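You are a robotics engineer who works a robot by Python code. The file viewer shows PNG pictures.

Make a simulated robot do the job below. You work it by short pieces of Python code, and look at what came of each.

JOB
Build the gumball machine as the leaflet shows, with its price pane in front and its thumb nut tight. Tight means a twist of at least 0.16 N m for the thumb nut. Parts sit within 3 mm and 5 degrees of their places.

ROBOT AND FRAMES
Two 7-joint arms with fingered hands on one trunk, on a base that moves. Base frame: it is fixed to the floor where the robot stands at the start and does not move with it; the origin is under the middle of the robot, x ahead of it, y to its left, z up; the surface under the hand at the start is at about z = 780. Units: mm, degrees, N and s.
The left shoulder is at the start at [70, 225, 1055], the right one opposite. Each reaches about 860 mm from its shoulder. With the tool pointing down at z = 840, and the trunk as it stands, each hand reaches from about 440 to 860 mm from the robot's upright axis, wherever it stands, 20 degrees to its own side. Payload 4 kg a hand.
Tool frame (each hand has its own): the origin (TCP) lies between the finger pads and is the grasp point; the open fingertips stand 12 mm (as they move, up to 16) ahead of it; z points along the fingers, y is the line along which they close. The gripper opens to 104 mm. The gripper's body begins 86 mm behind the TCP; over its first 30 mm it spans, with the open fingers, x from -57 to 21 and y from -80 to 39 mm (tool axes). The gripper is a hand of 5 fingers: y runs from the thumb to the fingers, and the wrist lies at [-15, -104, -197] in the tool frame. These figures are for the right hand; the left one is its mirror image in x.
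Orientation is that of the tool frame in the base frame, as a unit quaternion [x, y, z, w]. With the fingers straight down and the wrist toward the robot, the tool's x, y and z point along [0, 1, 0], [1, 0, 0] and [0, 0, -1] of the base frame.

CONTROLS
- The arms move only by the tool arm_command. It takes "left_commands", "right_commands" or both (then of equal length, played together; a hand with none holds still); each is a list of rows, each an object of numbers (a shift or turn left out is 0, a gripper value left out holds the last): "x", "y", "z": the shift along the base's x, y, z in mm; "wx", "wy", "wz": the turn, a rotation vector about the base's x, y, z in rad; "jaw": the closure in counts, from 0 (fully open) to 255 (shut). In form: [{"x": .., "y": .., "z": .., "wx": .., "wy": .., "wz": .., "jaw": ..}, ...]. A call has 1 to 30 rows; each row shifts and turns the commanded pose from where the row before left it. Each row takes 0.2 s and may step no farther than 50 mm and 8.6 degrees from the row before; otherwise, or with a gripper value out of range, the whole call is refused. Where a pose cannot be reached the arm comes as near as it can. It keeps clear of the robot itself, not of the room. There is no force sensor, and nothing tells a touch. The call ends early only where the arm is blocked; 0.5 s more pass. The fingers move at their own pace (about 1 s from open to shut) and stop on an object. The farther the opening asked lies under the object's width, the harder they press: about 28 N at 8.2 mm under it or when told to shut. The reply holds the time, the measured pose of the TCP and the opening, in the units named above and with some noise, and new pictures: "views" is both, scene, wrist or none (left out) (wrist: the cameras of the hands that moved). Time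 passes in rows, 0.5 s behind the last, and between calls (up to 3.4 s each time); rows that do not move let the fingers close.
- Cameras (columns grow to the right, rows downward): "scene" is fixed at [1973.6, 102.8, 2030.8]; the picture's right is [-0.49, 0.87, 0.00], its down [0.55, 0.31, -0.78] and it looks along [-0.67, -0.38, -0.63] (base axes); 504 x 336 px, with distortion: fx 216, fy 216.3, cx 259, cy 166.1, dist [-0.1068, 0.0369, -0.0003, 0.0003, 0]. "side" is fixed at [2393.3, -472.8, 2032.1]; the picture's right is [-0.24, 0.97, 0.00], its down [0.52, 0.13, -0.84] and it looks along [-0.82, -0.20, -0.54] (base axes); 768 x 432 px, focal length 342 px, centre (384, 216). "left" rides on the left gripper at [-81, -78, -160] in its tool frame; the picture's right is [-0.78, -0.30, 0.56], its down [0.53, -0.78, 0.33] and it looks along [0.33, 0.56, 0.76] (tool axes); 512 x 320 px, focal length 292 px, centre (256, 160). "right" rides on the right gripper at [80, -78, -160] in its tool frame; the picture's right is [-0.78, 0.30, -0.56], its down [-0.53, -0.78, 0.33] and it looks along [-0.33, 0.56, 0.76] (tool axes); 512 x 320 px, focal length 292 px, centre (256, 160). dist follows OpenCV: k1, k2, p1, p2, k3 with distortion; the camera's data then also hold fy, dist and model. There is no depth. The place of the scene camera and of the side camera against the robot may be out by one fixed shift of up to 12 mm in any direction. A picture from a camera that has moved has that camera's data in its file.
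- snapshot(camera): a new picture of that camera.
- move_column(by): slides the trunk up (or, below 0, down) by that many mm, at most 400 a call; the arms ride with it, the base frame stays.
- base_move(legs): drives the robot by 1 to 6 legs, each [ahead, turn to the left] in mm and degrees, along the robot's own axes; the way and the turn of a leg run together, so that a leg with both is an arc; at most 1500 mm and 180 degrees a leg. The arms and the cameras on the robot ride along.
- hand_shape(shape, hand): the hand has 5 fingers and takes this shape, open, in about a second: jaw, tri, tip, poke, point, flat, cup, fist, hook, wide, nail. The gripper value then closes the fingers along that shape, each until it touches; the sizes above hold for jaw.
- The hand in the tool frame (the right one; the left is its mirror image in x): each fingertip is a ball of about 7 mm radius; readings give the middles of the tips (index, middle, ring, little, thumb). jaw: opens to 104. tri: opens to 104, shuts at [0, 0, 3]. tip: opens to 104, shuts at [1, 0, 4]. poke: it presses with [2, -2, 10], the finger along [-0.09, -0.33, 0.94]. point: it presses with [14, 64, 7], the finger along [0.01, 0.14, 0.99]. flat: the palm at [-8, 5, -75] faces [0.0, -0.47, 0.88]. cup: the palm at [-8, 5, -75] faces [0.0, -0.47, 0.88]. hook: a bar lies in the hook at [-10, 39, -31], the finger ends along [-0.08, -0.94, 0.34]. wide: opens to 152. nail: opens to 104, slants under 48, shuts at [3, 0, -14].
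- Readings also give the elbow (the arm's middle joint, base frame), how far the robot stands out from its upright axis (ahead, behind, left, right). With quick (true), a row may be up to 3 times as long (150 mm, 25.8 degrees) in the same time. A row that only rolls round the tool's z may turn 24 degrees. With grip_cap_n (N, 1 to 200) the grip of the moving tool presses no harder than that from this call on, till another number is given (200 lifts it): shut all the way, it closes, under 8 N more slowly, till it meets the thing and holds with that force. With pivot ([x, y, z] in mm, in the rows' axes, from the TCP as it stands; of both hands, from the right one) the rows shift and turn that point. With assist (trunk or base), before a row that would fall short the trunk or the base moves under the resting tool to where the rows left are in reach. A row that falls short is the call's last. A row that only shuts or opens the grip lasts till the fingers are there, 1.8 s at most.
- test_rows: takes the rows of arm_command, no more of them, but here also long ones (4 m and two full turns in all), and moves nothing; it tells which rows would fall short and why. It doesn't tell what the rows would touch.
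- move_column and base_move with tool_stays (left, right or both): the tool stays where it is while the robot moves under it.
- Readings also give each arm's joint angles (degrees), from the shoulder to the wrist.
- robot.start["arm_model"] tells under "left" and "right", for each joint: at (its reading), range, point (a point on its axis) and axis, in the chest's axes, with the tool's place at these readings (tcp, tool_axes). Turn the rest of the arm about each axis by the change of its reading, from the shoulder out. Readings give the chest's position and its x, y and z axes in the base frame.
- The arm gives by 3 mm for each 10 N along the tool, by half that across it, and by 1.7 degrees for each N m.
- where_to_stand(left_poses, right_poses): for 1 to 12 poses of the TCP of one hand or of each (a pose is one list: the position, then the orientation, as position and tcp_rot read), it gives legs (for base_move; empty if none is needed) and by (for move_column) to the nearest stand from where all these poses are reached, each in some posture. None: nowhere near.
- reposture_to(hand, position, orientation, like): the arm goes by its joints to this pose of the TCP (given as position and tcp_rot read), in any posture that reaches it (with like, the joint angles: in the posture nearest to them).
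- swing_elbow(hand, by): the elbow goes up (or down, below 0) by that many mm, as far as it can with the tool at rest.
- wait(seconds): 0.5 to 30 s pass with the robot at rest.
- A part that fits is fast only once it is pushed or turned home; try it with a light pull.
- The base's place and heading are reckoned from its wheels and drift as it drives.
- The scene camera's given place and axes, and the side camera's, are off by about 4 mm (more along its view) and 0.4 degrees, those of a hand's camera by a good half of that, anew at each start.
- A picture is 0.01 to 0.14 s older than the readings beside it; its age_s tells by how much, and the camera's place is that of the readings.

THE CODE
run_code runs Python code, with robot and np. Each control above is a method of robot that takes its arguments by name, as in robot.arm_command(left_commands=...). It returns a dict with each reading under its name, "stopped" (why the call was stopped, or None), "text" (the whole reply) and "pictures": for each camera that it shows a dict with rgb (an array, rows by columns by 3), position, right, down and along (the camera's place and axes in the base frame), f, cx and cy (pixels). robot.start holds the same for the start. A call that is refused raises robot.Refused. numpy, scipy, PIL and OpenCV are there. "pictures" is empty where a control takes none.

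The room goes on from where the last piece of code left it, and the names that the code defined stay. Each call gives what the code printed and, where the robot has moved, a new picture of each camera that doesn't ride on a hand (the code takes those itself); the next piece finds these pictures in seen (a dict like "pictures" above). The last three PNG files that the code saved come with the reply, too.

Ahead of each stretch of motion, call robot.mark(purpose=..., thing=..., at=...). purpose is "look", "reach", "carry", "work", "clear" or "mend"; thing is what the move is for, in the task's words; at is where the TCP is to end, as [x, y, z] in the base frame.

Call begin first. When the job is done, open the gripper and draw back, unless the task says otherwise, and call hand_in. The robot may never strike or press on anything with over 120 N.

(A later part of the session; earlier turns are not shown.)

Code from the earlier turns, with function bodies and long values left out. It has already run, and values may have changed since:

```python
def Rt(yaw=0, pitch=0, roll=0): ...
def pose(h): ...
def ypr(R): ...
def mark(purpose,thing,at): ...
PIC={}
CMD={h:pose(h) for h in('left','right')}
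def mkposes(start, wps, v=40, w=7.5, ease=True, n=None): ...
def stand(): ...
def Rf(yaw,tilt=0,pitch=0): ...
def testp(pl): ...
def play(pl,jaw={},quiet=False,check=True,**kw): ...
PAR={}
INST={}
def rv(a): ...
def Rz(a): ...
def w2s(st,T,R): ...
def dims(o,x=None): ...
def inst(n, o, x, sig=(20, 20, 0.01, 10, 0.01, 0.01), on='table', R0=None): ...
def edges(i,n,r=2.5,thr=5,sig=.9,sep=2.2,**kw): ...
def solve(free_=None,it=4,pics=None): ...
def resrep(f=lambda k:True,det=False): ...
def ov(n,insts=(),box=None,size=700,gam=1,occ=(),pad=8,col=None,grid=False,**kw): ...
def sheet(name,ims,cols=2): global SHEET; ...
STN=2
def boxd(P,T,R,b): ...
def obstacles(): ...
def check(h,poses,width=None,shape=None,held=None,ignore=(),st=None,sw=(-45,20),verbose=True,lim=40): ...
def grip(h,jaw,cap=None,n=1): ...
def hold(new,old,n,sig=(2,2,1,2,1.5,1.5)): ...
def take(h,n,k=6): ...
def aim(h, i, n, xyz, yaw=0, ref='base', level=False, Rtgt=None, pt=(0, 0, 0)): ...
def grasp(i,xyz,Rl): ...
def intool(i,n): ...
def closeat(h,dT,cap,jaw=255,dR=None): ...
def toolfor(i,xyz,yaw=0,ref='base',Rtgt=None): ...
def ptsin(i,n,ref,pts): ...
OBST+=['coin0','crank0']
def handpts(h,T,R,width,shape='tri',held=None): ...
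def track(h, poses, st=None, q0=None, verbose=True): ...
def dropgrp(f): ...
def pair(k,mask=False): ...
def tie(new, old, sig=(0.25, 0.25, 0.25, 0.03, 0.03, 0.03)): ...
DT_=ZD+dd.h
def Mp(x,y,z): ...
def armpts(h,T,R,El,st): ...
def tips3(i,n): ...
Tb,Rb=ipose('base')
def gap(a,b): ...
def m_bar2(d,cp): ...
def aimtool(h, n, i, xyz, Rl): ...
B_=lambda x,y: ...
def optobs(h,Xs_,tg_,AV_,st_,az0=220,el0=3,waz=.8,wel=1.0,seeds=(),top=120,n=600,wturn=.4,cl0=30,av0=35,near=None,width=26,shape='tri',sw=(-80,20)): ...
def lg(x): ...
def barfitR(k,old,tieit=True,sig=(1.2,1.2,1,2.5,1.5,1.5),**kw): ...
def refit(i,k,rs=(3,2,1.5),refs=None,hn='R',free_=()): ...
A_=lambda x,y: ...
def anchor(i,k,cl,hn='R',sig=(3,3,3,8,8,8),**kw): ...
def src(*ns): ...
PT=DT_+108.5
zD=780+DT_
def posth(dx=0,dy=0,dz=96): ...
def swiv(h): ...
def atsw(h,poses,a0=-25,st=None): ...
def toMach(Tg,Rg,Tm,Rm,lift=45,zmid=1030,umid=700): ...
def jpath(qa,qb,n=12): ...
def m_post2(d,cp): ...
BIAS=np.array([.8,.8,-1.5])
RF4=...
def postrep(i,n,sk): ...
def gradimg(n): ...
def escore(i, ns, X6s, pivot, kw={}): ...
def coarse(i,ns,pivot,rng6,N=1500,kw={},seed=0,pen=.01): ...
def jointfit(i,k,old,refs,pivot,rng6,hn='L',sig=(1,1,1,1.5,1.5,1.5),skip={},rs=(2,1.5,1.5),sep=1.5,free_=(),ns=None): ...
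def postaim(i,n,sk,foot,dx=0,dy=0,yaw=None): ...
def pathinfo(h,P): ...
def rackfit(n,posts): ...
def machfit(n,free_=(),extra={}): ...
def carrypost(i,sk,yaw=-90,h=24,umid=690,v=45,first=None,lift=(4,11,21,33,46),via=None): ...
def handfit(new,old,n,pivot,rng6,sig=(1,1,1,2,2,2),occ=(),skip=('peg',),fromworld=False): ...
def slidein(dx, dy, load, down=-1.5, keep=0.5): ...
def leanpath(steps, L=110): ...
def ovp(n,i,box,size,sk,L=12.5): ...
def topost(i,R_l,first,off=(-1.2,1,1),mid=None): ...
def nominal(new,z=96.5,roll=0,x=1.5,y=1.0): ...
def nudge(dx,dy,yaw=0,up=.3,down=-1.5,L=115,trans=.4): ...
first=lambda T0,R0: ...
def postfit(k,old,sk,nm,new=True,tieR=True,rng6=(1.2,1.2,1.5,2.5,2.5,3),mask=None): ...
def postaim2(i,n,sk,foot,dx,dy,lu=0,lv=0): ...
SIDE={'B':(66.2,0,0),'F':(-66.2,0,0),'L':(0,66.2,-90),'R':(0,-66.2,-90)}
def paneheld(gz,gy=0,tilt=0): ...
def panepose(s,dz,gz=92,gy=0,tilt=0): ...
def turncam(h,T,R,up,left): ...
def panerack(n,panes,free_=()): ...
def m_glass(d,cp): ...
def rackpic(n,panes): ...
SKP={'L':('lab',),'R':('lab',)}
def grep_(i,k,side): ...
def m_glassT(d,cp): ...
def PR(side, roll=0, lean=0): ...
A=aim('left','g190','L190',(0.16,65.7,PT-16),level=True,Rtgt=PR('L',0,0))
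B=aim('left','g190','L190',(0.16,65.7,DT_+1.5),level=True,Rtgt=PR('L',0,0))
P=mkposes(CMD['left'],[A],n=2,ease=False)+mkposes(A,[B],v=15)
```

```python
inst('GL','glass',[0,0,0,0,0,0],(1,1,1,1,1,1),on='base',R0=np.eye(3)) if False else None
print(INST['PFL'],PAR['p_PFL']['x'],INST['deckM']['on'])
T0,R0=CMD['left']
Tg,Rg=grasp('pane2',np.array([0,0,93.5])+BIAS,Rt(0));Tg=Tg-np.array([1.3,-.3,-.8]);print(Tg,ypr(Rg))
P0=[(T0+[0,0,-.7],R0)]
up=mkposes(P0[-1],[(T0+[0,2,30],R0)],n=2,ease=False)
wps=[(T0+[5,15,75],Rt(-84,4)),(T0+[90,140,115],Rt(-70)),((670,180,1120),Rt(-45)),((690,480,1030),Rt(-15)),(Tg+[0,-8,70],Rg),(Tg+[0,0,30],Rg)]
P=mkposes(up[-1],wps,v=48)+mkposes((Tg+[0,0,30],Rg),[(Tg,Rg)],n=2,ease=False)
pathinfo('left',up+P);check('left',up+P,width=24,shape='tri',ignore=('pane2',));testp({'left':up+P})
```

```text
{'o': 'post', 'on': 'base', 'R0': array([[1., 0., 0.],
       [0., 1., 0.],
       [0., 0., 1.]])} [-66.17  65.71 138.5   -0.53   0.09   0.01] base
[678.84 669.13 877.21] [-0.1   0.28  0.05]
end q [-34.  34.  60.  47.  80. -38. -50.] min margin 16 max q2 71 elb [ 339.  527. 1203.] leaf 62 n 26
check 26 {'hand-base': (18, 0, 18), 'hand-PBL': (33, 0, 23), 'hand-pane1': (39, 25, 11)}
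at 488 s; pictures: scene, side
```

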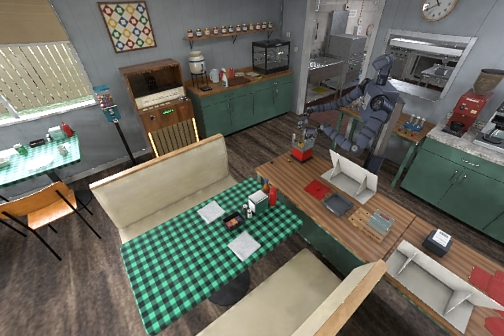

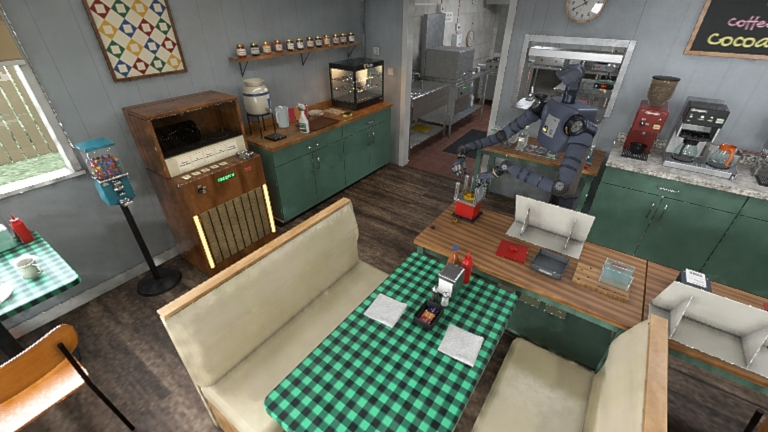

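```python
for u1,u2,z2,y2 in ((670,690,1030,-15),(690,715,1020,-15),(690,715,1000,-20),(700,730,1000,-15)):
    wps=[(T0+[5,15,75],Rt(-84,4)),(T0+[90,140,115],Rt(-70)),((u1,180,1110),Rt(-45)),((u2,480,z2),Rt(y2)),(Tg+[4,-15,62],Rg),(Tg+[0,0,30],Rg)]
    P=mkposes(up[-1],wps,v=48)+mkposes((Tg+[0,0,30],Rg),[(Tg,Rg)],n=2,ease=False)
    o=pathinfo('left',up+P);print([int(x[0][1]) for x in o])
```

```text
end q [-34.  34.  60.  47.  80. -38. -50.] min margin 15 max q2 73 elb [ 339.  527. 1203.] leaf 62 n 26
[27, 28, 28, 31, 37, 44, 51, 59, 66, 72, 66, 59, 53, 47, 43, 38, 35, 32, 30, 30, 30, 30, 32, 32, 33, 33]
end q [-35.  34.  59.  47.  82. -38. -49.] min margin 15 max q2 73 elb [ 338.  530. 1206.] leaf 62 n 26
[27, 28, 28, 32, 37, 45, 52, 60, 66, 72, 69, 62, 56, 51, 46, 43, 40, 37, 36, 34, 33, 32, 32, 33, 33, 34]
end q [-36.  35.  57.  47.  84. -37. -49.] min margin 16 max q2 73 elb [ 338.  532. 1209.] leaf 62 n 26
[27, 28, 28, 31, 37, 45, 52, 59, 66, 72, 69, 62, 57, 51, 47, 44, 41, 38, 37, 35, 34, 33, 33, 34, 34, 34]
end q [ 136.  139. -139.   47.  -73.   27.  129.] min margin 4 max q2 139 elb [ 346.  559. 1245.] leaf 62 n 27
[27, 28, 28, 31, 37, 44, 51, 59, 66, 74, 87, 98, 104, 107, 107, 107, 107, 107, 108, 110, 114, 122, 129, 137, 138, 139, 139]
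at 488 s; pictures: none, as the robot has not moved
```

```python
import itertools,time
t0=time.time();res=[]
for (dx,dy,ya),(u1,v1,z1,yb) in itertools.product(((60,130,-80),(90,140,-70),(70,110,-55),(60,130,-45)),((670,180,1120,-45),(640,150,1130,-25),(660,180,1130,-10),(680,200,1140,-55))):
    wps=[(T0+[5,15,75],Rt(-84,2)),(T0+[dx,dy,125],Rt(ya)),((u1,v1,z1),Rt(yb)),((690,480,1030),Rt(yb/3)),(Tg+[4,-15,62],Rg),(Tg+[0,0,30],Rg)]
    P=mkposes(up[-1],wps,v=48);o=track('left',up+P,verbose=False);L=obstacles()['leaf'][0]
    res.append((round(max(x[0][1] for x in o)),round(min(x[1] for x in o)),min(int((boxd(armpts('left',*p,x[2],stand())[:,:3],*L)-50).min()) for x,p in zip(o,up+P)),len(P),dx,dy,ya,u1,v1,z1,yb))
for r_ in sorted(res): print(r_)
print(time.time()-t0)
```

```text
(50, 10, 62, 24, 60, 130, -45, 640, 150, 1130, -25)
(51, 10, 62, 25, 60, 130, -45, 660, 180, 1130, -10)
(53, 13, 62, 24, 70, 110, -55, 660, 180, 1130, -10)
(54, 12, 62, 23, 70, 110, -55, 640, 150, 1130, -25)
(58, 10, 62, 25, 60, 130, -45, 680, 200, 1140, -55)
(58, 15, 62, 23, 70, 110, -55, 670, 180, 1120, -45)
(59, 10, 62, 25, 60, 130, -45, 670, 180, 1120, -45)
(61, 15, 62, 24, 70, 110, -55, 680, 200, 1140, -55)
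(66, 12, 62, 24, 90, 140, -70, 640, 150, 1130, -25)
(66, 12, 62, 26, 60, 130, -80, 660, 180, 1130, -10)
(70, 12, 62, 25, 60, 130, -80, 640, 150, 1130, -25)
(70, 14, 62, 22, 60, 130, -80, 670, 180, 1120, -45)
(72, 13, 62, 25, 90, 140, -70, 660, 180, 1130, -10)
(72, 15, 62, 23, 60, 130, -80, 680, 200, 1140, -55)
(72, 16, 62, 22, 90, 140, -70, 680, 200, 1140, -55)
(76, 15, 62, 22, 90, 140, -70, 670, 180, 1120, -45)
0.5071594715118408
at 488 s; pictures: none, as the robot has not moved
```

```python
inst('GL','glass',[0.16,65.6,DT_,-90,0,0],(.5,.5,.5,.5,.5,.5),on='base')
wps=[(T0+[5,15,75],Rt(-84,2)),(T0+[70,110,125],Rt(-57)),((670,180,1120),Rt(-42)),((695,480,1030),Rt(-14)),(Tg+[4,-15,62],Rg),(Tg+[0,0,30],Rg)]
P=mkposes(up[-1],wps,v=48)+mkposes((Tg+[0,0,30],Rg),[(Tg,Rg)],n=2,ease=False)
pathinfo('left',up+P);check('left',up+P,width=24,shape='tri',ignore=('pane2',))
mark('clear','plain pane',T0+[5,15,75])
grip('left',200)
play({'left':up+P[:2]},quiet=True)
take('right','R192');tie('R192','R191')
mark('reach','plain pane',Tg)
play({'left':P[2:]})
take('left','L192');panerack('L192',['pane2','pane1'])
print(intool('pane2','L192'));tips3('pane2','L192')
sheet('a.png',[ov('L192',['pane2','pane1'],box=(160,100,460,320),size=900),ov('R192',['GL'],box=(0,20,280,230),size=900)],cols=2)
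```

```text
end q [-33.  33.  62.  47.  79. -39. -50.] min margin 15 max q2 60 elb [ 339.  525. 1200.] leaf 62 n 27
check 27 {'hand-base': (18, 0, 18), 'hand-PBL': (33, 0, 23), 'hand-pane1': (39, 26, 11)}
left w 23.6 [[-8.6, 18.1, 3.4], [7.9, 17.4, 4.1], [25.7, -7.9, -57.8], [35.6, -8.2, -61.9], [0.2, -19.1, 2.9]] t 489.4 None {}
EXTRA {"left joints allow a turn about the tool's z of": [200.0, -70.0]}
EXTRA {"left joints allow a turn about the tool's z of": [20.0, -10.0]}
left at [679.8 670.4 879.2] ypr [-0.2  0.1  0.1] err [0.9 1.2 2. ] [ 0.   0.2 -0.1] w 23.8 q [-34, 34, 60, 47, 81, -38, -50] elb [ 340  527 1208] {'cam': 786, 'wrist': 864, 'fore': 708, 'leaf': 103} n 23 t 496.0
('pane2', 'L192', 'e') 173 med|r| 0.66 ; ('pane1', 'L192', 'e') 282 med|r| 0.35 ; ('rack', 'L192', 'e') 213 med|r| 0.17 ; 
L192 seen-cmd [ 2.53  1.68 -0.21] [-0.13  0.22 -0.32] reads [0.9 1.2 2. ] [1.4 2.1 2.1]
(array([ 2.03,  2.78, 92.58]), array([-0.32, -0.22, -0.13]))
tips in part [[20.1, -5.9, 89.1], [19.5, 10.6, 88.4], [-17.1, 3.1, 89.8]]
at 496 s; pictures: scene, side, a.png
```

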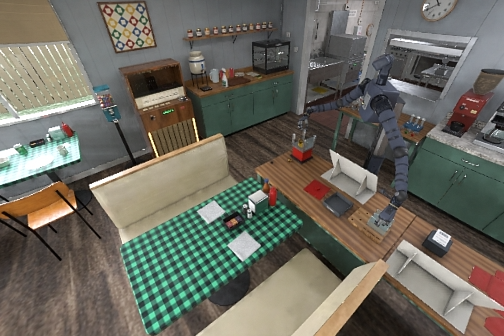

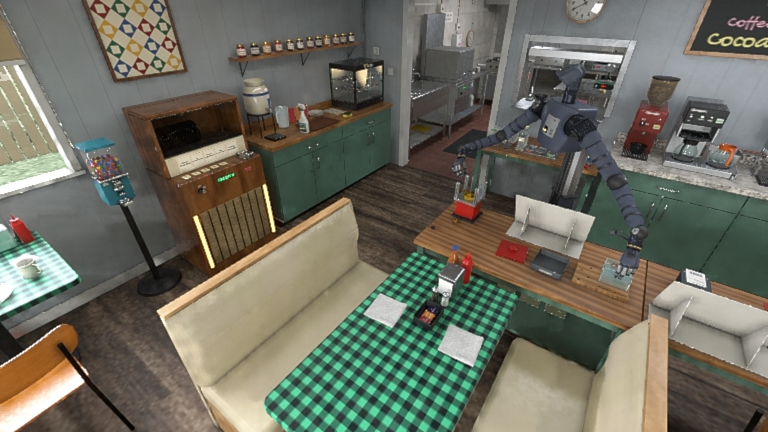

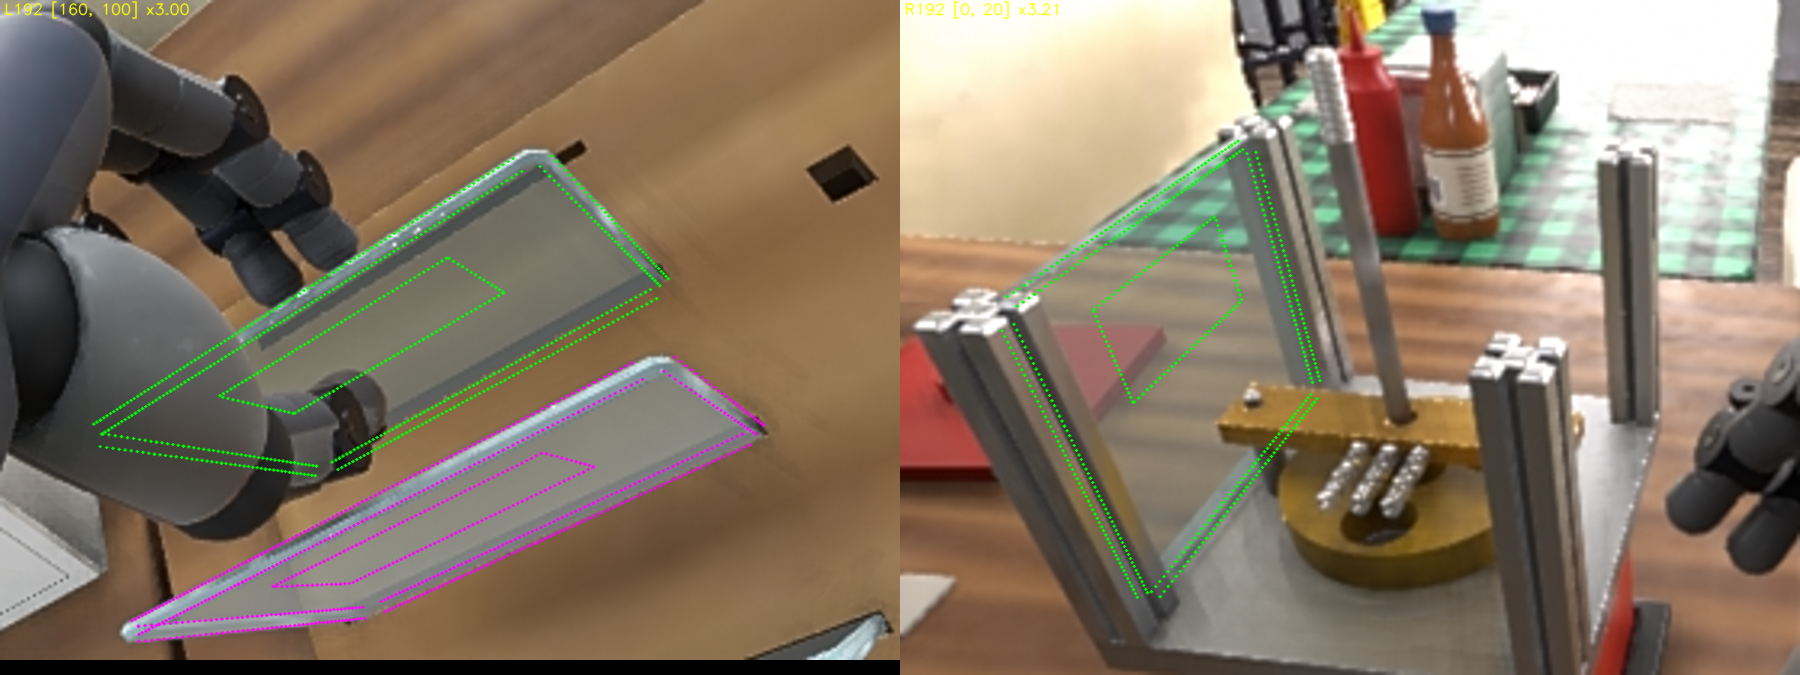

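```python
take('right','R193');tie('R193','R192');machfit('R193')
sheet('a.png',[ov('R193',[],box=(10,40,130,130),size=900),ov('R193',[],box=(50,130,170,220),size=900),ov('L191',[],box=(250,190,420,290),size=900),ov('L191',['deckM','GL'],box=(250,190,420,290),size=900)],cols=2)
```

```text
at 496 s; pictures: a.png
```

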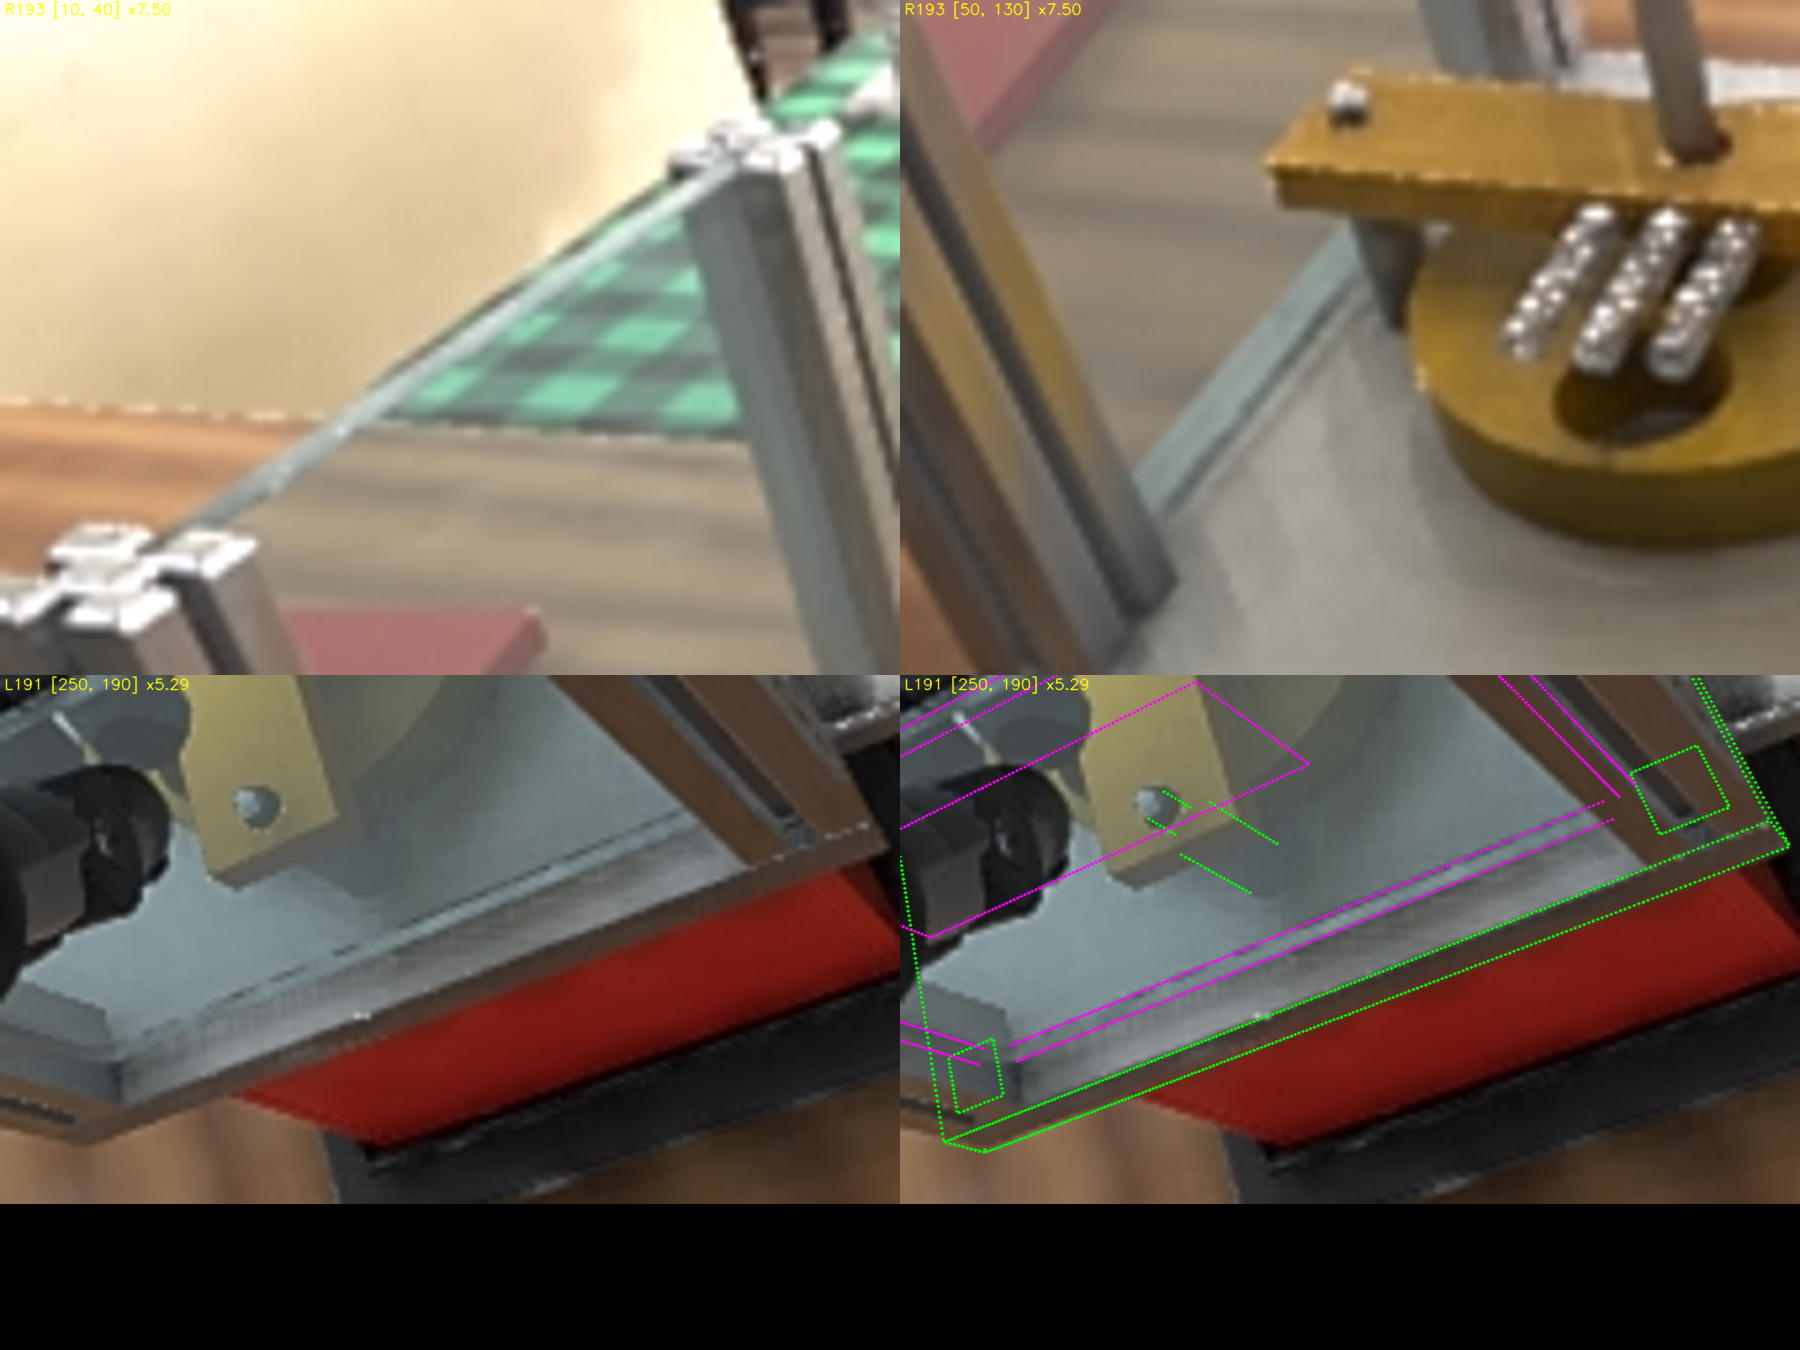

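```python
a=ov('R193',['GL','PFL','PBL'],box=(10,40,130,130),size=900);b=ov('R193',['GL','deckM'],box=(50,130,170,220),size=900)
def placedfit(i,ns,only=('top','bot')):
    for r_ in (3,2,1.5):
        for n in ns: edges(i,n,r=r_,only=only,sep=1.2,occ=[q for q in OBST])
        solve(['p_'+i],pics=ns,it=2)
    resrep(lambda k:k[0]==i,det=True);d=dims('glass');print(i,(ptsin(i,ns[0],'base',[(0,d.w,0),(0,-d.w,0),(0,d.w,d.H),(0,-d.w,d.H)])-np.array([[0,0,DT_]]*2+[[0,0,PT]]*2)).round(2).tolist())
inst('GL','glass',[0.16,65.6,DT_,-90,0,0],(.3,.5,3,.4,.5,.5),on='base')
placedfit('GL',['R193'])
sheet('a.png',[a,b,ov('R193',['GL'],box=(10,40,130,130),size=900),ov('R193',['GL'],box=(50,130,170,220),size=900)],cols=2)
```

```text
('GL', 'R193', 'e') {'topa': (0.21, 38), 'topb': (-0.15, 47), 'botb': (-0.15, 26)}

GL [[61.96, 65.6, -0.35], [-61.64, 65.25, -1.37], [61.07, 66.3, -1.46], [-62.53, 65.94, -2.48]]
at 496 s; pictures: a.png
```

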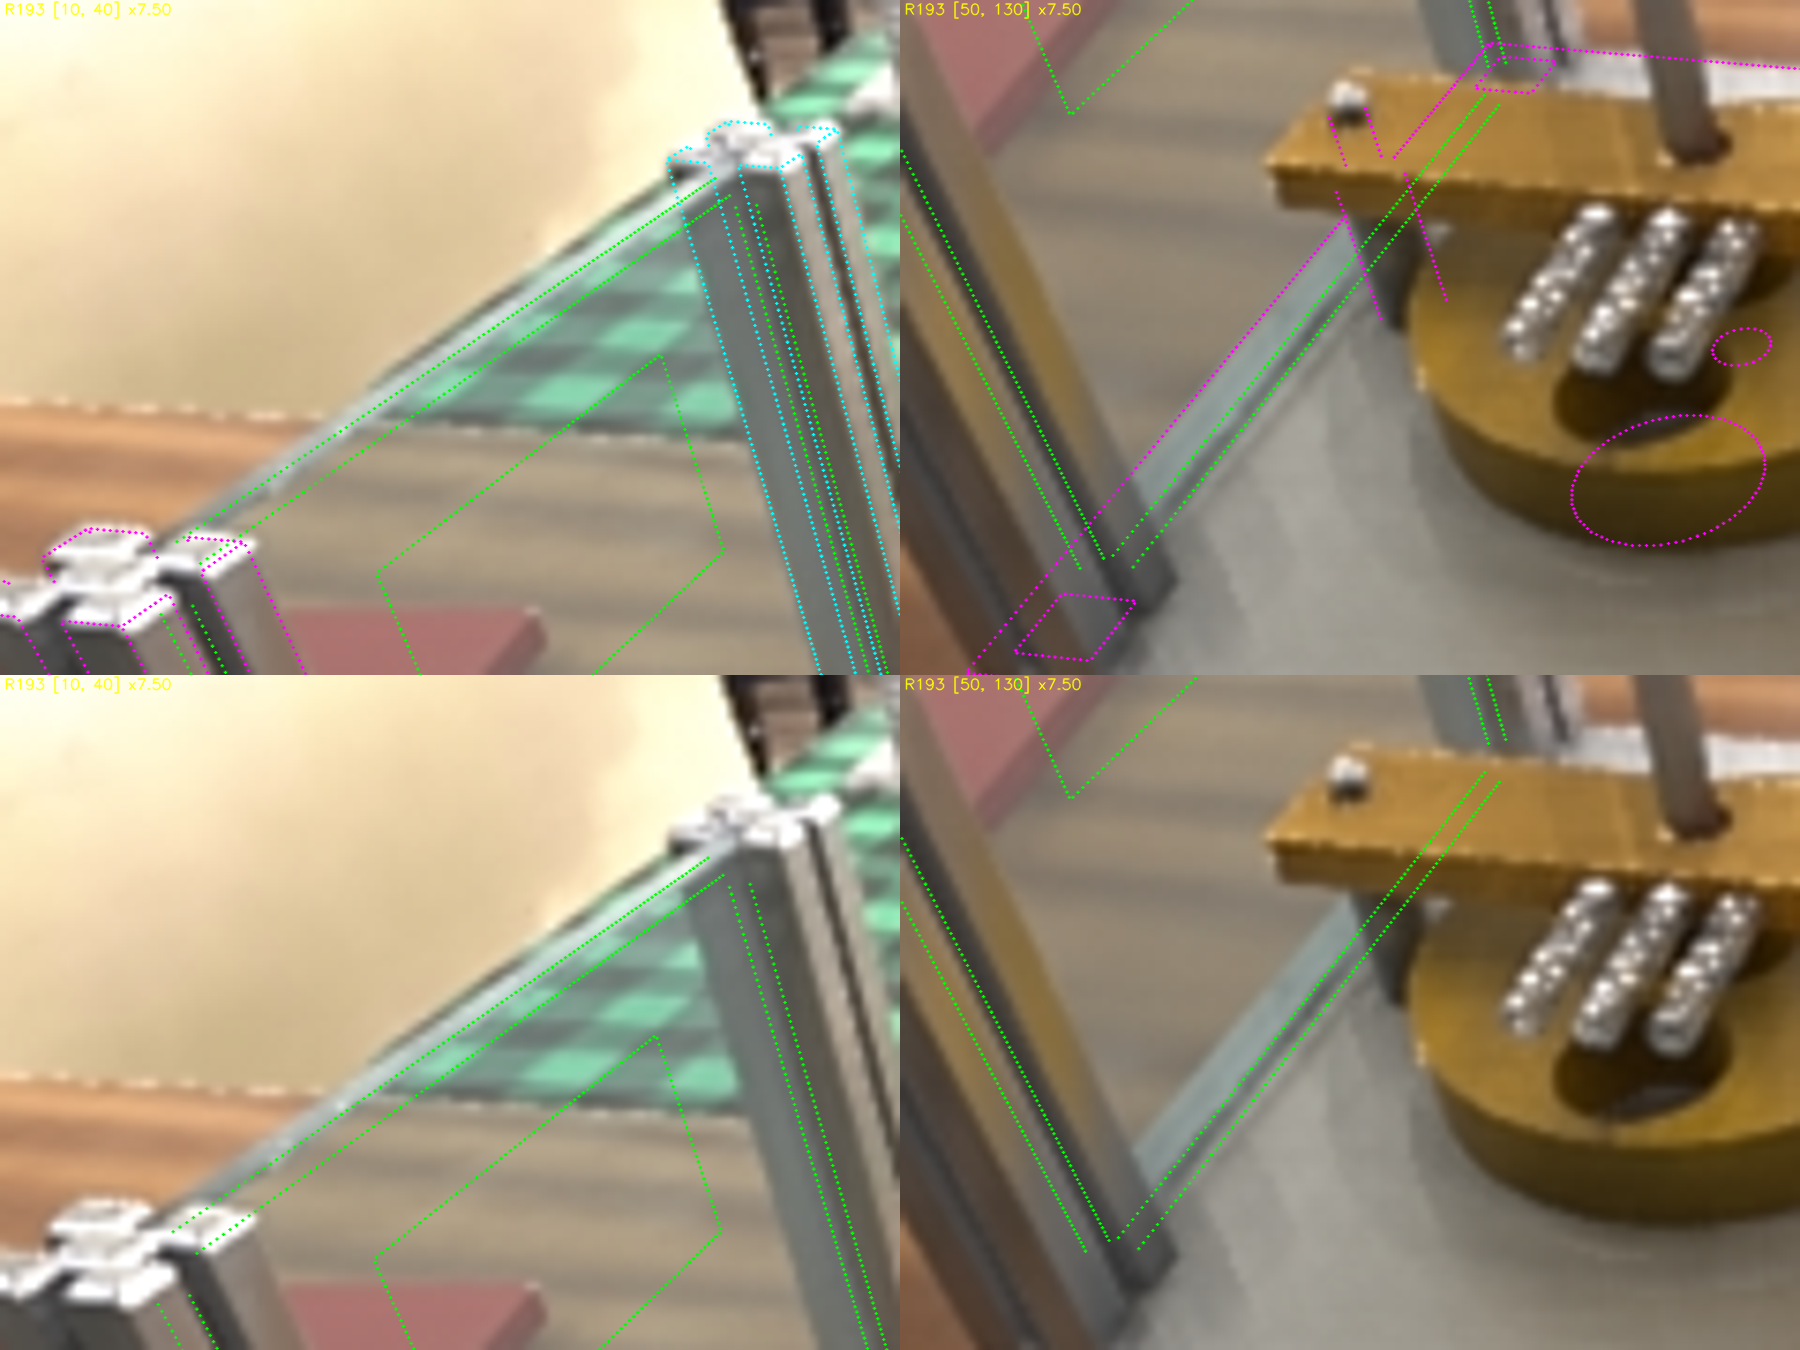

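```python
PAR['d_glass']['x'][:3]=[1.45,61.8,108.0];dropgrp(lambda q:q[0]=='GL');inst('GL','glass',[0.16,65.9,DT_,-90,0,0],(.3,.5,.5,.4,.5,.5),on='base')
closeat('left',np.array([-0.3,-1.3,0]),16)
take('left','L194');rackpic('L194',['pane1']);hold('g2_0','pane2','L194',(1,1,1,2,2,2));print(intool('pane2','L194'))
OBST.remove('pane2')
T0,R0=CMD['left']
mark('carry','plain pane',panepose('R',0,94)[0])
play({'left':mkposes(CMD['left'],[(T0+[0,0,24],R0)],n=3,ease=False)})
take('left','L195');rackpic('L195',['pane1'])
handfit('g195','g2_0','L195',(0,0,90),(1.5,2,2,3,6,4),skip=('lab',))
sheet('a.png',[ov('L195',['g195'],box=(160,100,460,320),size=800),ov('L195',[],box=(160,100,460,320),size=800)],cols=2)
```

```text
left w 1.6 [[-7.9, 3.3, 3.0], [7.5, 3.8, 2.7], [25.1, -6.7, -57.0], [36.4, -8.0, -64.1], [-0.5, -9.3, 1.8]] t 497.7 None
L194 seen-cmd [2.97 1.33 0.18] [ 0.03  0.44 -0.23] reads [ 2.8  2.4 -0.1] [2.  2.1 1.4]
(array([ 2.18,  1.13, 92.97]), array([-0.23, -0.44,  0.03]))
EXTRA {"left joints allow a turn about the tool's z of": [30.0, -130.0]}
left at [678.9 668.1 901.8] ypr [-0.2  0.1  0.2] err [0.3 0.2 0.6] [ 0.1  0.1 -0.1] w 0.7 q [-39, 33, 60, 54, 78, -39, -42] elb [ 328  540 1210] {'cam': 784, 'wrist': 862, 'fore': 722, 'leaf': 115} n 3 t 498.7
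L195 seen-cmd [ 0.55 -0.11  0.78] [0.16 0.18 0.05] reads [0.3 0.2 0.6] [1.4 1.5 0.7]
coarse [-0.6  -1.3  -0.67 -0.15  3.15  0.04] gain 1.65
('g195', 'L195', 'e') 322 med|r| 0.20 ; 
TCP in part [ 2.71  2.45 94.16] [-0.03  2.57  0.08]
tips in part [[6.5, -6.8, 91.7], [6.5, 8.4, 91.4], [-5.9, 1.3, 92.3]]
at 499 s; pictures: scene, side, a.png
```

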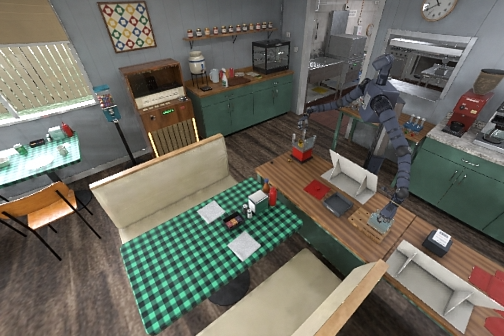

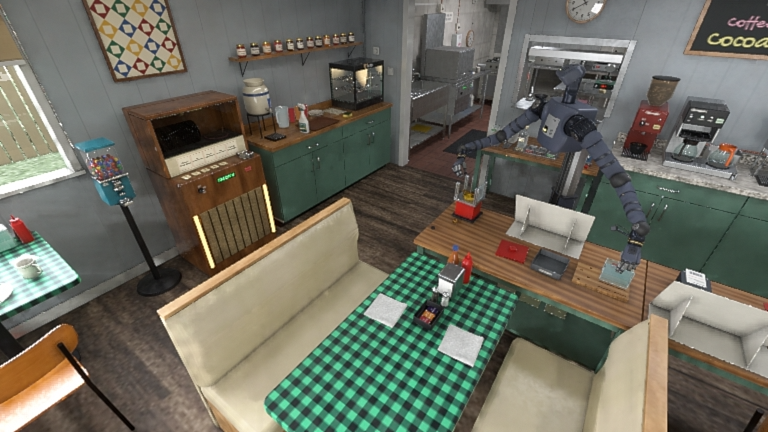

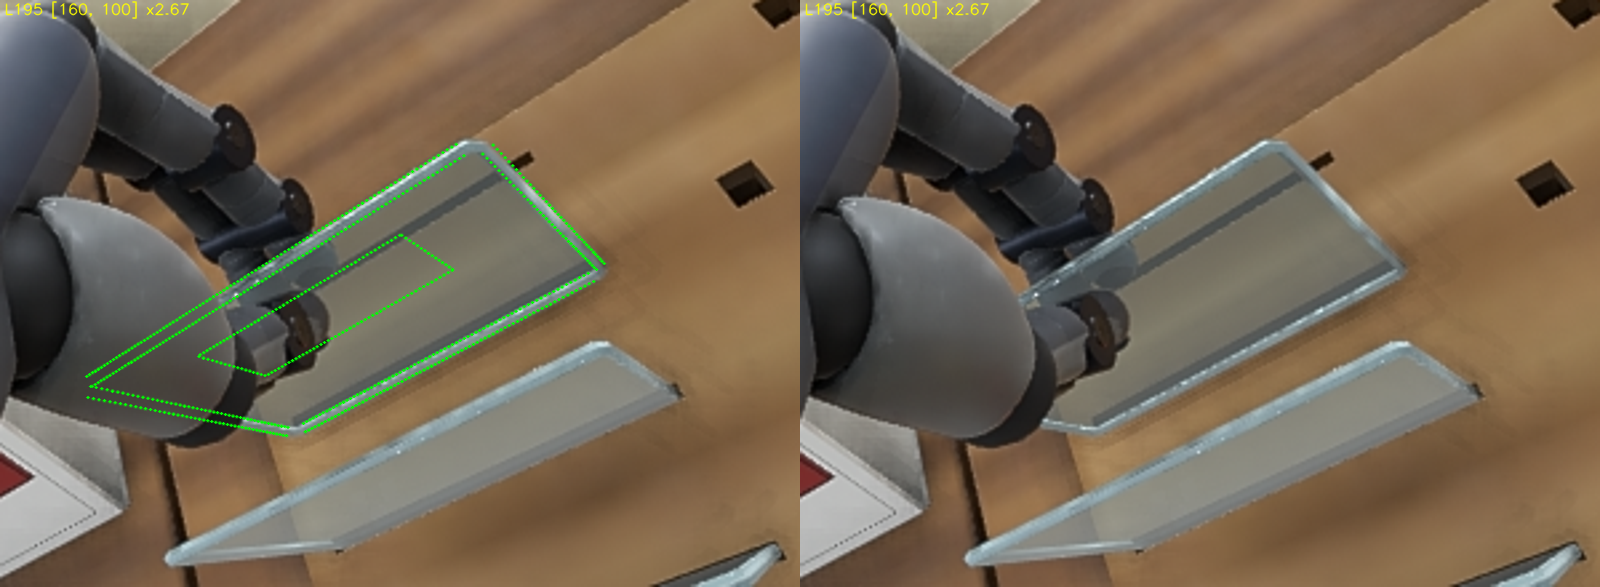

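```python
gz=94.5
Tm,Rm=toolfor('g195',(-0.75,-66.25,DT_+117),-90);Tm=Tm-[0.3,0.5,2.5];print(Tm,ypr(Rm))
for wp in ([((700,480,1025),Rt(-15)),((680,180,1130),Rt(-45)),(Tm+[125,200,25],Rt(-72)),(Tm+[95,60,18],Rt(-85)),(Tm+[50,8,10],Rm)],
           [((700,480,1025),Rt(-15)),((670,180,1140),Rt(-45)),(Tm+[70,200,68],Rt(-75)),(Tm+[15,70,68],Rt(-87)),(Tm+[0,8,35],Rm)]):
    wps=[(T0+[0,-10,70],R0)]+wp+[(Tm,Rm)]
    P=mkposes(CMD['left'],wps,v=45)
    o=pathinfo('left',P);print([int(x[1]) for x in o])
    check('left',P,width=3,shape='tri',held=paneheld(gz))
    print(testp({'left':P}))
Pd=[(Tm+[0,0,-z],Rm@rv([0,0,0])) for z in (0,40,80,117)]
track('left',Pd,q0=o[-1][0]);check('left',Pd,width=24,shape='tri')
print(min(gap(handpts('left',*p,24),handpts('right',*pose('right'),40)) for p in Pd) if True else '')
```

```text
[ 448.34 -288.44 1126.83] [-92.2    2.57   0.08]
end q [ 47.   5. -41.  81.  35. -74.  -1.] min margin 17 max q2 52 elb [ 464.  116. 1212.] leaf 103 n 26
[24, 18, 17, 17, 18, 19, 20, 22, 25, 26, 23, 22, 22, 22, 22, 22, 23, 25, 29, 30, 31, 34, 36, 32, 29, 28]
check 26 {'held-rack': (28, 0, ''), 'held-PBL': (27, 20, ''), 'held-base': (29, 22, ''), 'held-PBR': (4, 25, ''), 'held-PFR': (3, 25, '')}
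True
end q [ 48.   7. -44.  81.  37. -72.   2.] min margin 17 max q2 56 elb [ 475.  118. 1220.] leaf 113 n 27
[24, 18, 17, 16, 17, 19, 20, 21, 23, 26, 23, 21, 20, 19, 18, 17, 16, 16, 18, 20, 21, 21, 23, 26, 32, 30, 29]
check 27 {'held-rack': (28, 0, ''), 'held-base': (25, 23, ''), 'held-PBR': (4, 26, ''), 'held-PFR': (3, 26, '')}
True
[ 48   7 -44  81  37 -72   2] 29 step 0 [ 475  118 1220] [ 448 -288 1127]
[ 45   7 -45  78  36 -67   0] 29 step 4 [ 465  126 1206] [ 448 -288 1087]
[ 42   6 -45  74  35 -62  -3] 28 step 5 [ 455  131 1194] [ 448 -288 1047]
[ 40   5 -46  69  34 -57  -5] 27 step 5 [ 445  133 1186] [ 448 -288 1010]
check 4 {'hand-base': (6, 3, 10), 'hand-deckM': (39, 3, 11), 'hand-PBR': (17, 3, 23)}
62.80678659088929
at 499 s; pictures: scene, side
```

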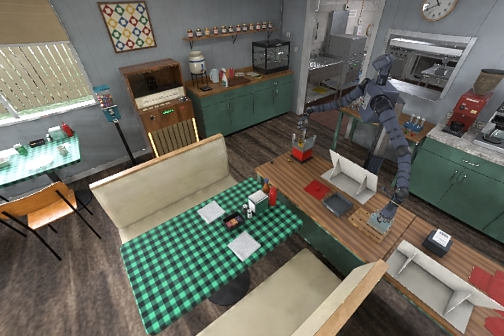

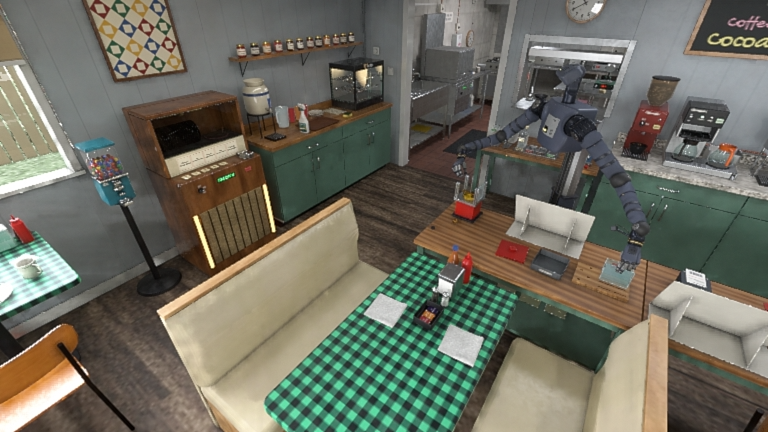

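```python
Tm=Tm+[0,0,1.5]
wps=[(T0+[0,-10,70],R0),((700,480,1025),Rt(-15)),((680,180,1130),Rt(-45)),(Tm+[125,200,25],Rt(-72)),(Tm+[95,60,18],Rt(-85)),(Tm+[50,8,12],Rm),(Tm,Rm)]
play({'left':mkposes(CMD['left'],wps,v=45)})
pair(196);tie('R196','R193')
jointfit('g196',196,'g195',RF4,(0,0,90),(1.5,2,2,3,5,4),skip=SKP,sep=1.2)
grep_('g196',196,'R');print(PIC['L196']['tips'])
def look(k,i,bl,br,size=900): sheet('a.png',[ov('L%d'%k,[i],box=bl,size=size),ov('R%d'%k,[i],box=br,size=size),ov('L%d'%k,[],box=bl,size=size),ov('R%d'%k,[],box=br,size=size)],cols=2)
look(196,'g196',(230,140,430,290),(120,10,300,145))
```

```text
EXTRA {"left joints allow a turn about the tool's z of": [80.0, -90.0]}
left at [ 447.7 -286.  1126.7] ypr [-92.2   2.3   0. ] err [-0.6  2.4 -1.6] [ 0.2  0.  -0. ] w 1.1 q [50, 9, -48, 82, 40, -71, 4] elb [ 486  124 1228] {'cam': 191, 'wrist': 106, 'fore': 178, 'leaf': 132} n 26 t 504.4
coarse [ 0.9   0.68 -1.86 -1.18  3.97  2.19] gain 1.67
('deckM', 'L196', 'e') 87 med|r| 0.20 ; ('deckM', 'R196', 'e') 182 med|r| 0.17 ; ('g196', 'L196', 'e') 334 med|r| 0.21 ; ('g196', 'R196', 'e') 296 med|r| 0.27 ; 
L196 seen-cmd [ 1.17  1.57 -1.12] [ 0.19 -0.08  0.22] reads [-0.6  2.4 -1.6] [ 1.7  1.7 -2.7]
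corners BL,BR,TL,TR (machine frame, z above post tops): [[61.7, -57.05, 3.22], [-61.79, -61.7, 5.57], [64.05, -65.02, 110.89], [-59.44, -69.67, 113.25]]
rel [ -0.05 -59.38 250.93] [-87.92   4.28  -1.1 ] TCP in part [ 1.37  0.41 96.55] [-2.03  6.61  1.4 ]
[[-9.2, 3.7, 2.6], [9.5, 3.3, 4.5], [24.2, -4.3, -65.2], [36.4, -6.2, -70.9], [0.0, -9.1, 1.7]]
at 504 s; pictures: scene, side, a.png
```

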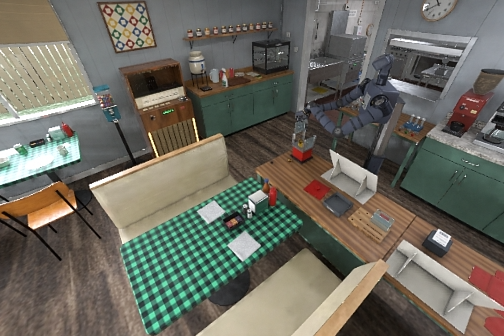

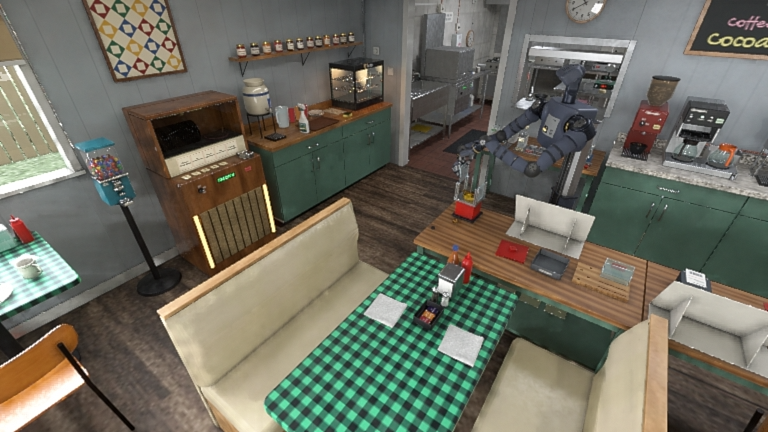

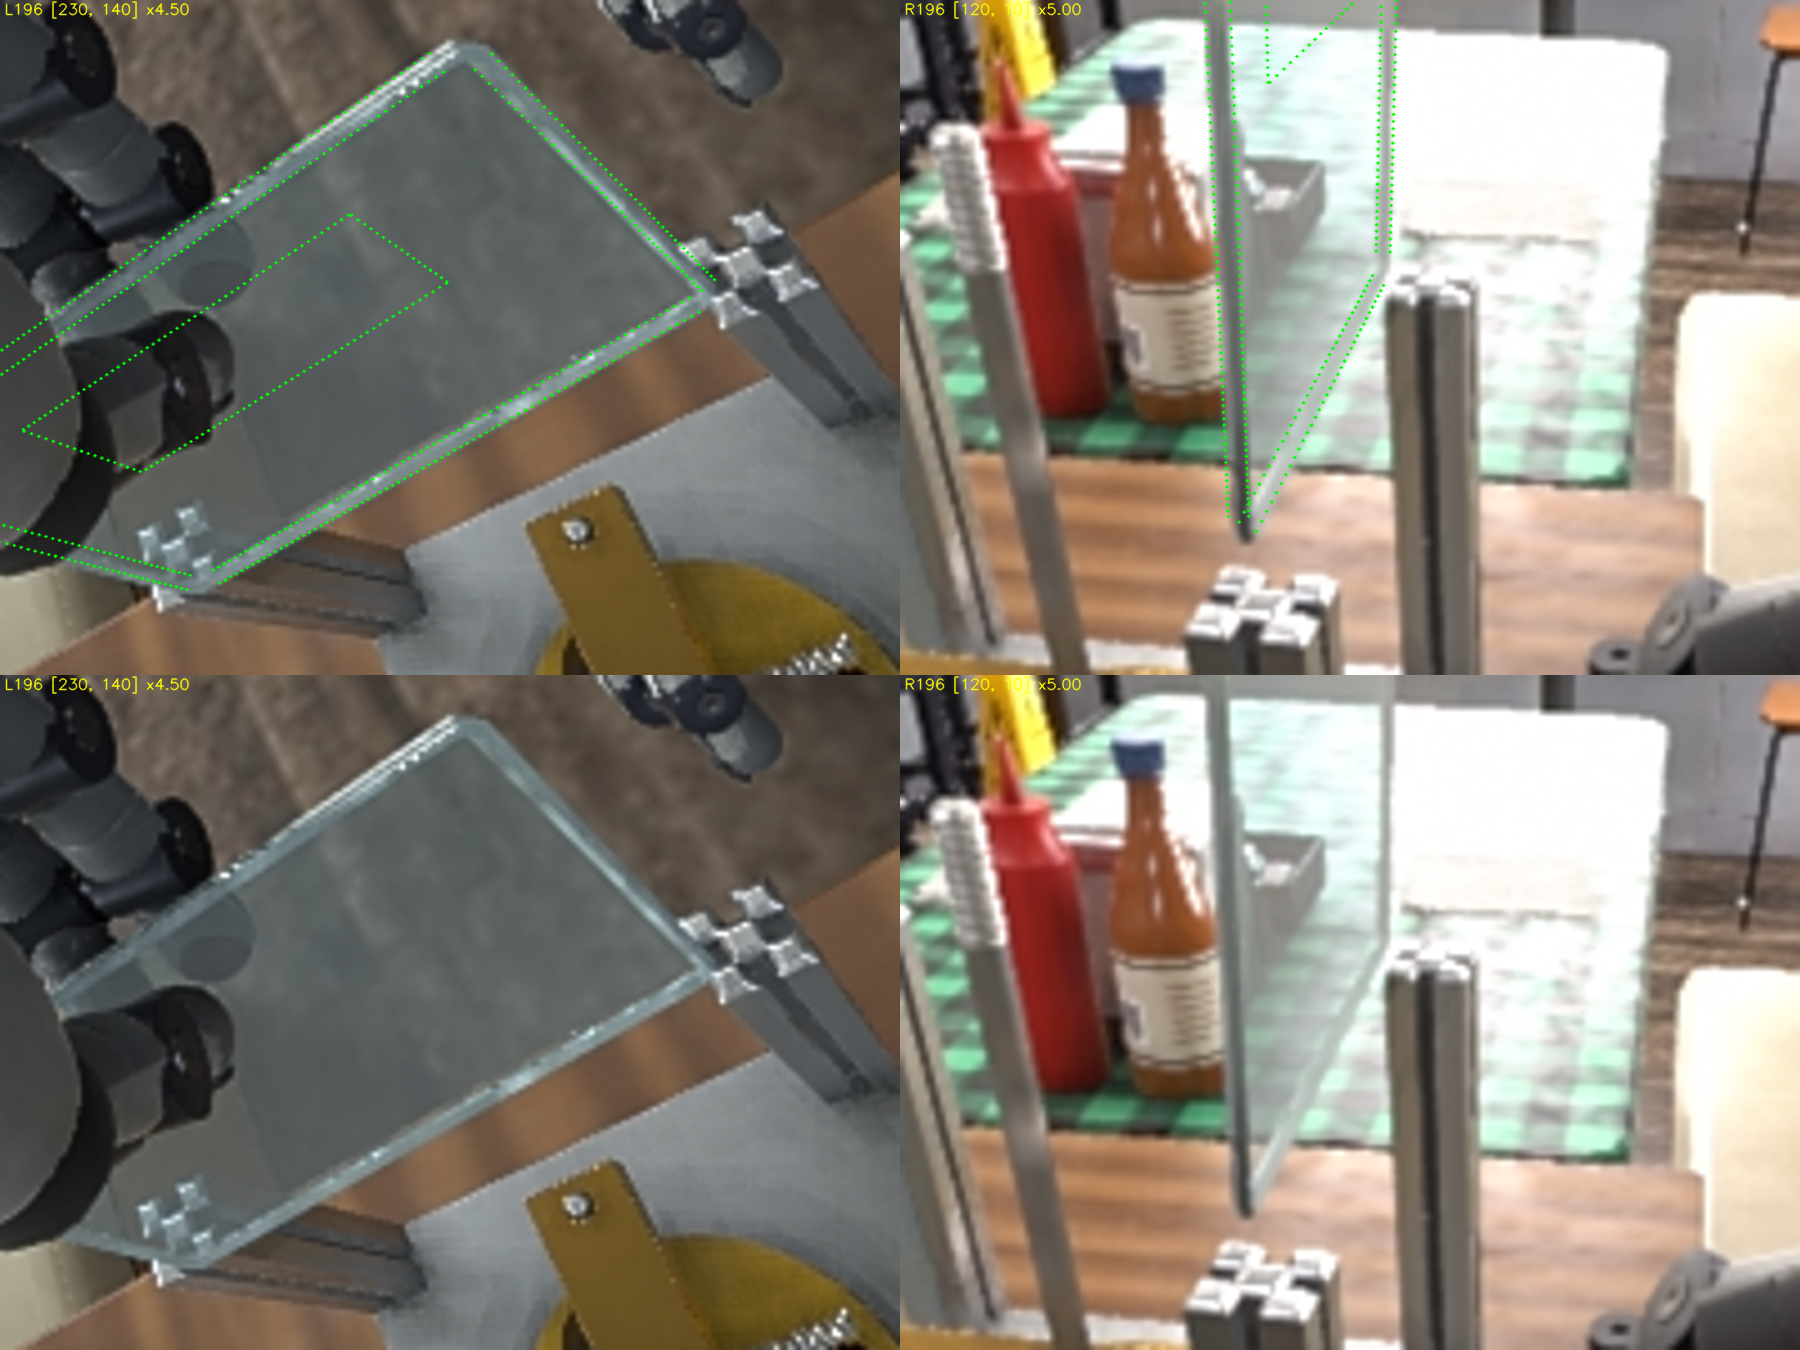

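```python
A=aim('left','g196','L196',(-0.77,-66.5,PT+2.8),level=True,Rtgt=PR('R',0.6,2.5)@Rz(.16));print(A[0]-CMD['left'][0],ypr(A[1]))
play({'left':mkposes(CMD['left'],[A],n=3)})
pair(197);tie('R197','R196')
jointfit('g197',197,'g196',RF4,(0,0,92),(1,1.5,1.5,2,3,3),skip=SKP,sep=1.2)
grep_('g197',197,'R');print(PIC['L197']['tips'])
look(197,'g197',(230,140,430,290),(120,10,300,145))
```

```text
[-4.13 -4.   -1.34] [-94.31   4.28   1.85]
EXTRA {"left joints allow a turn about the tool's z of": [80.0, -90.0]}
left at [ 444.4 -290.5 1127. ] ypr [-94.4   4.2   1.8] err [0.2 2.  0. ] [ 0.1  0.  -0.1] w 0.0 q [50, 9, -48, 82, 39, -69, 2] elb [ 486  126 1226] {'cam': 188, 'wrist': 105, 'fore': 175, 'leaf': 131} n 3 t 505.6
coarse [ 0.13 -0.55 -0.3   0.33  0.04 -1.42] gain 1.23
('deckM', 'L197', 'e') 80 med|r| 0.23 ; ('deckM', 'R197', 'e') 183 med|r| 0.18 ; ('g197', 'L197', 'e') 338 med|r| 0.22 ; ('g197', 'R197', 'e') 318 med|r| 0.37 ; 
L197 seen-cmd [ 0.83  1.65 -0.02] [-0.05 -0.09  0.01] reads [0.2 2.  0. ] [2.  2.4 0.2]
corners BL,BR,TL,TR (machine frame, z above post tops): [[60.27, -68.21, 3.8], [-63.29, -65.42, 2.07], [58.64, -73.07, 111.68], [-64.91, -70.29, 109.94]]
rel [ -1.51 -66.81 249.47] [-91.25   2.6    0.8 ] TCP in part [ 0.71  1.2  97.5 ] [-0.79  6.93  1.17]
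[[-9.2, 3.7, 2.6], [7.1, 2.9, 4.2], [24.2, -4.3, -65.2], [36.4, -6.2, -70.9], [0.0, -9.1, 1.7]]
at 506 s; pictures: scene, side, a.png
```

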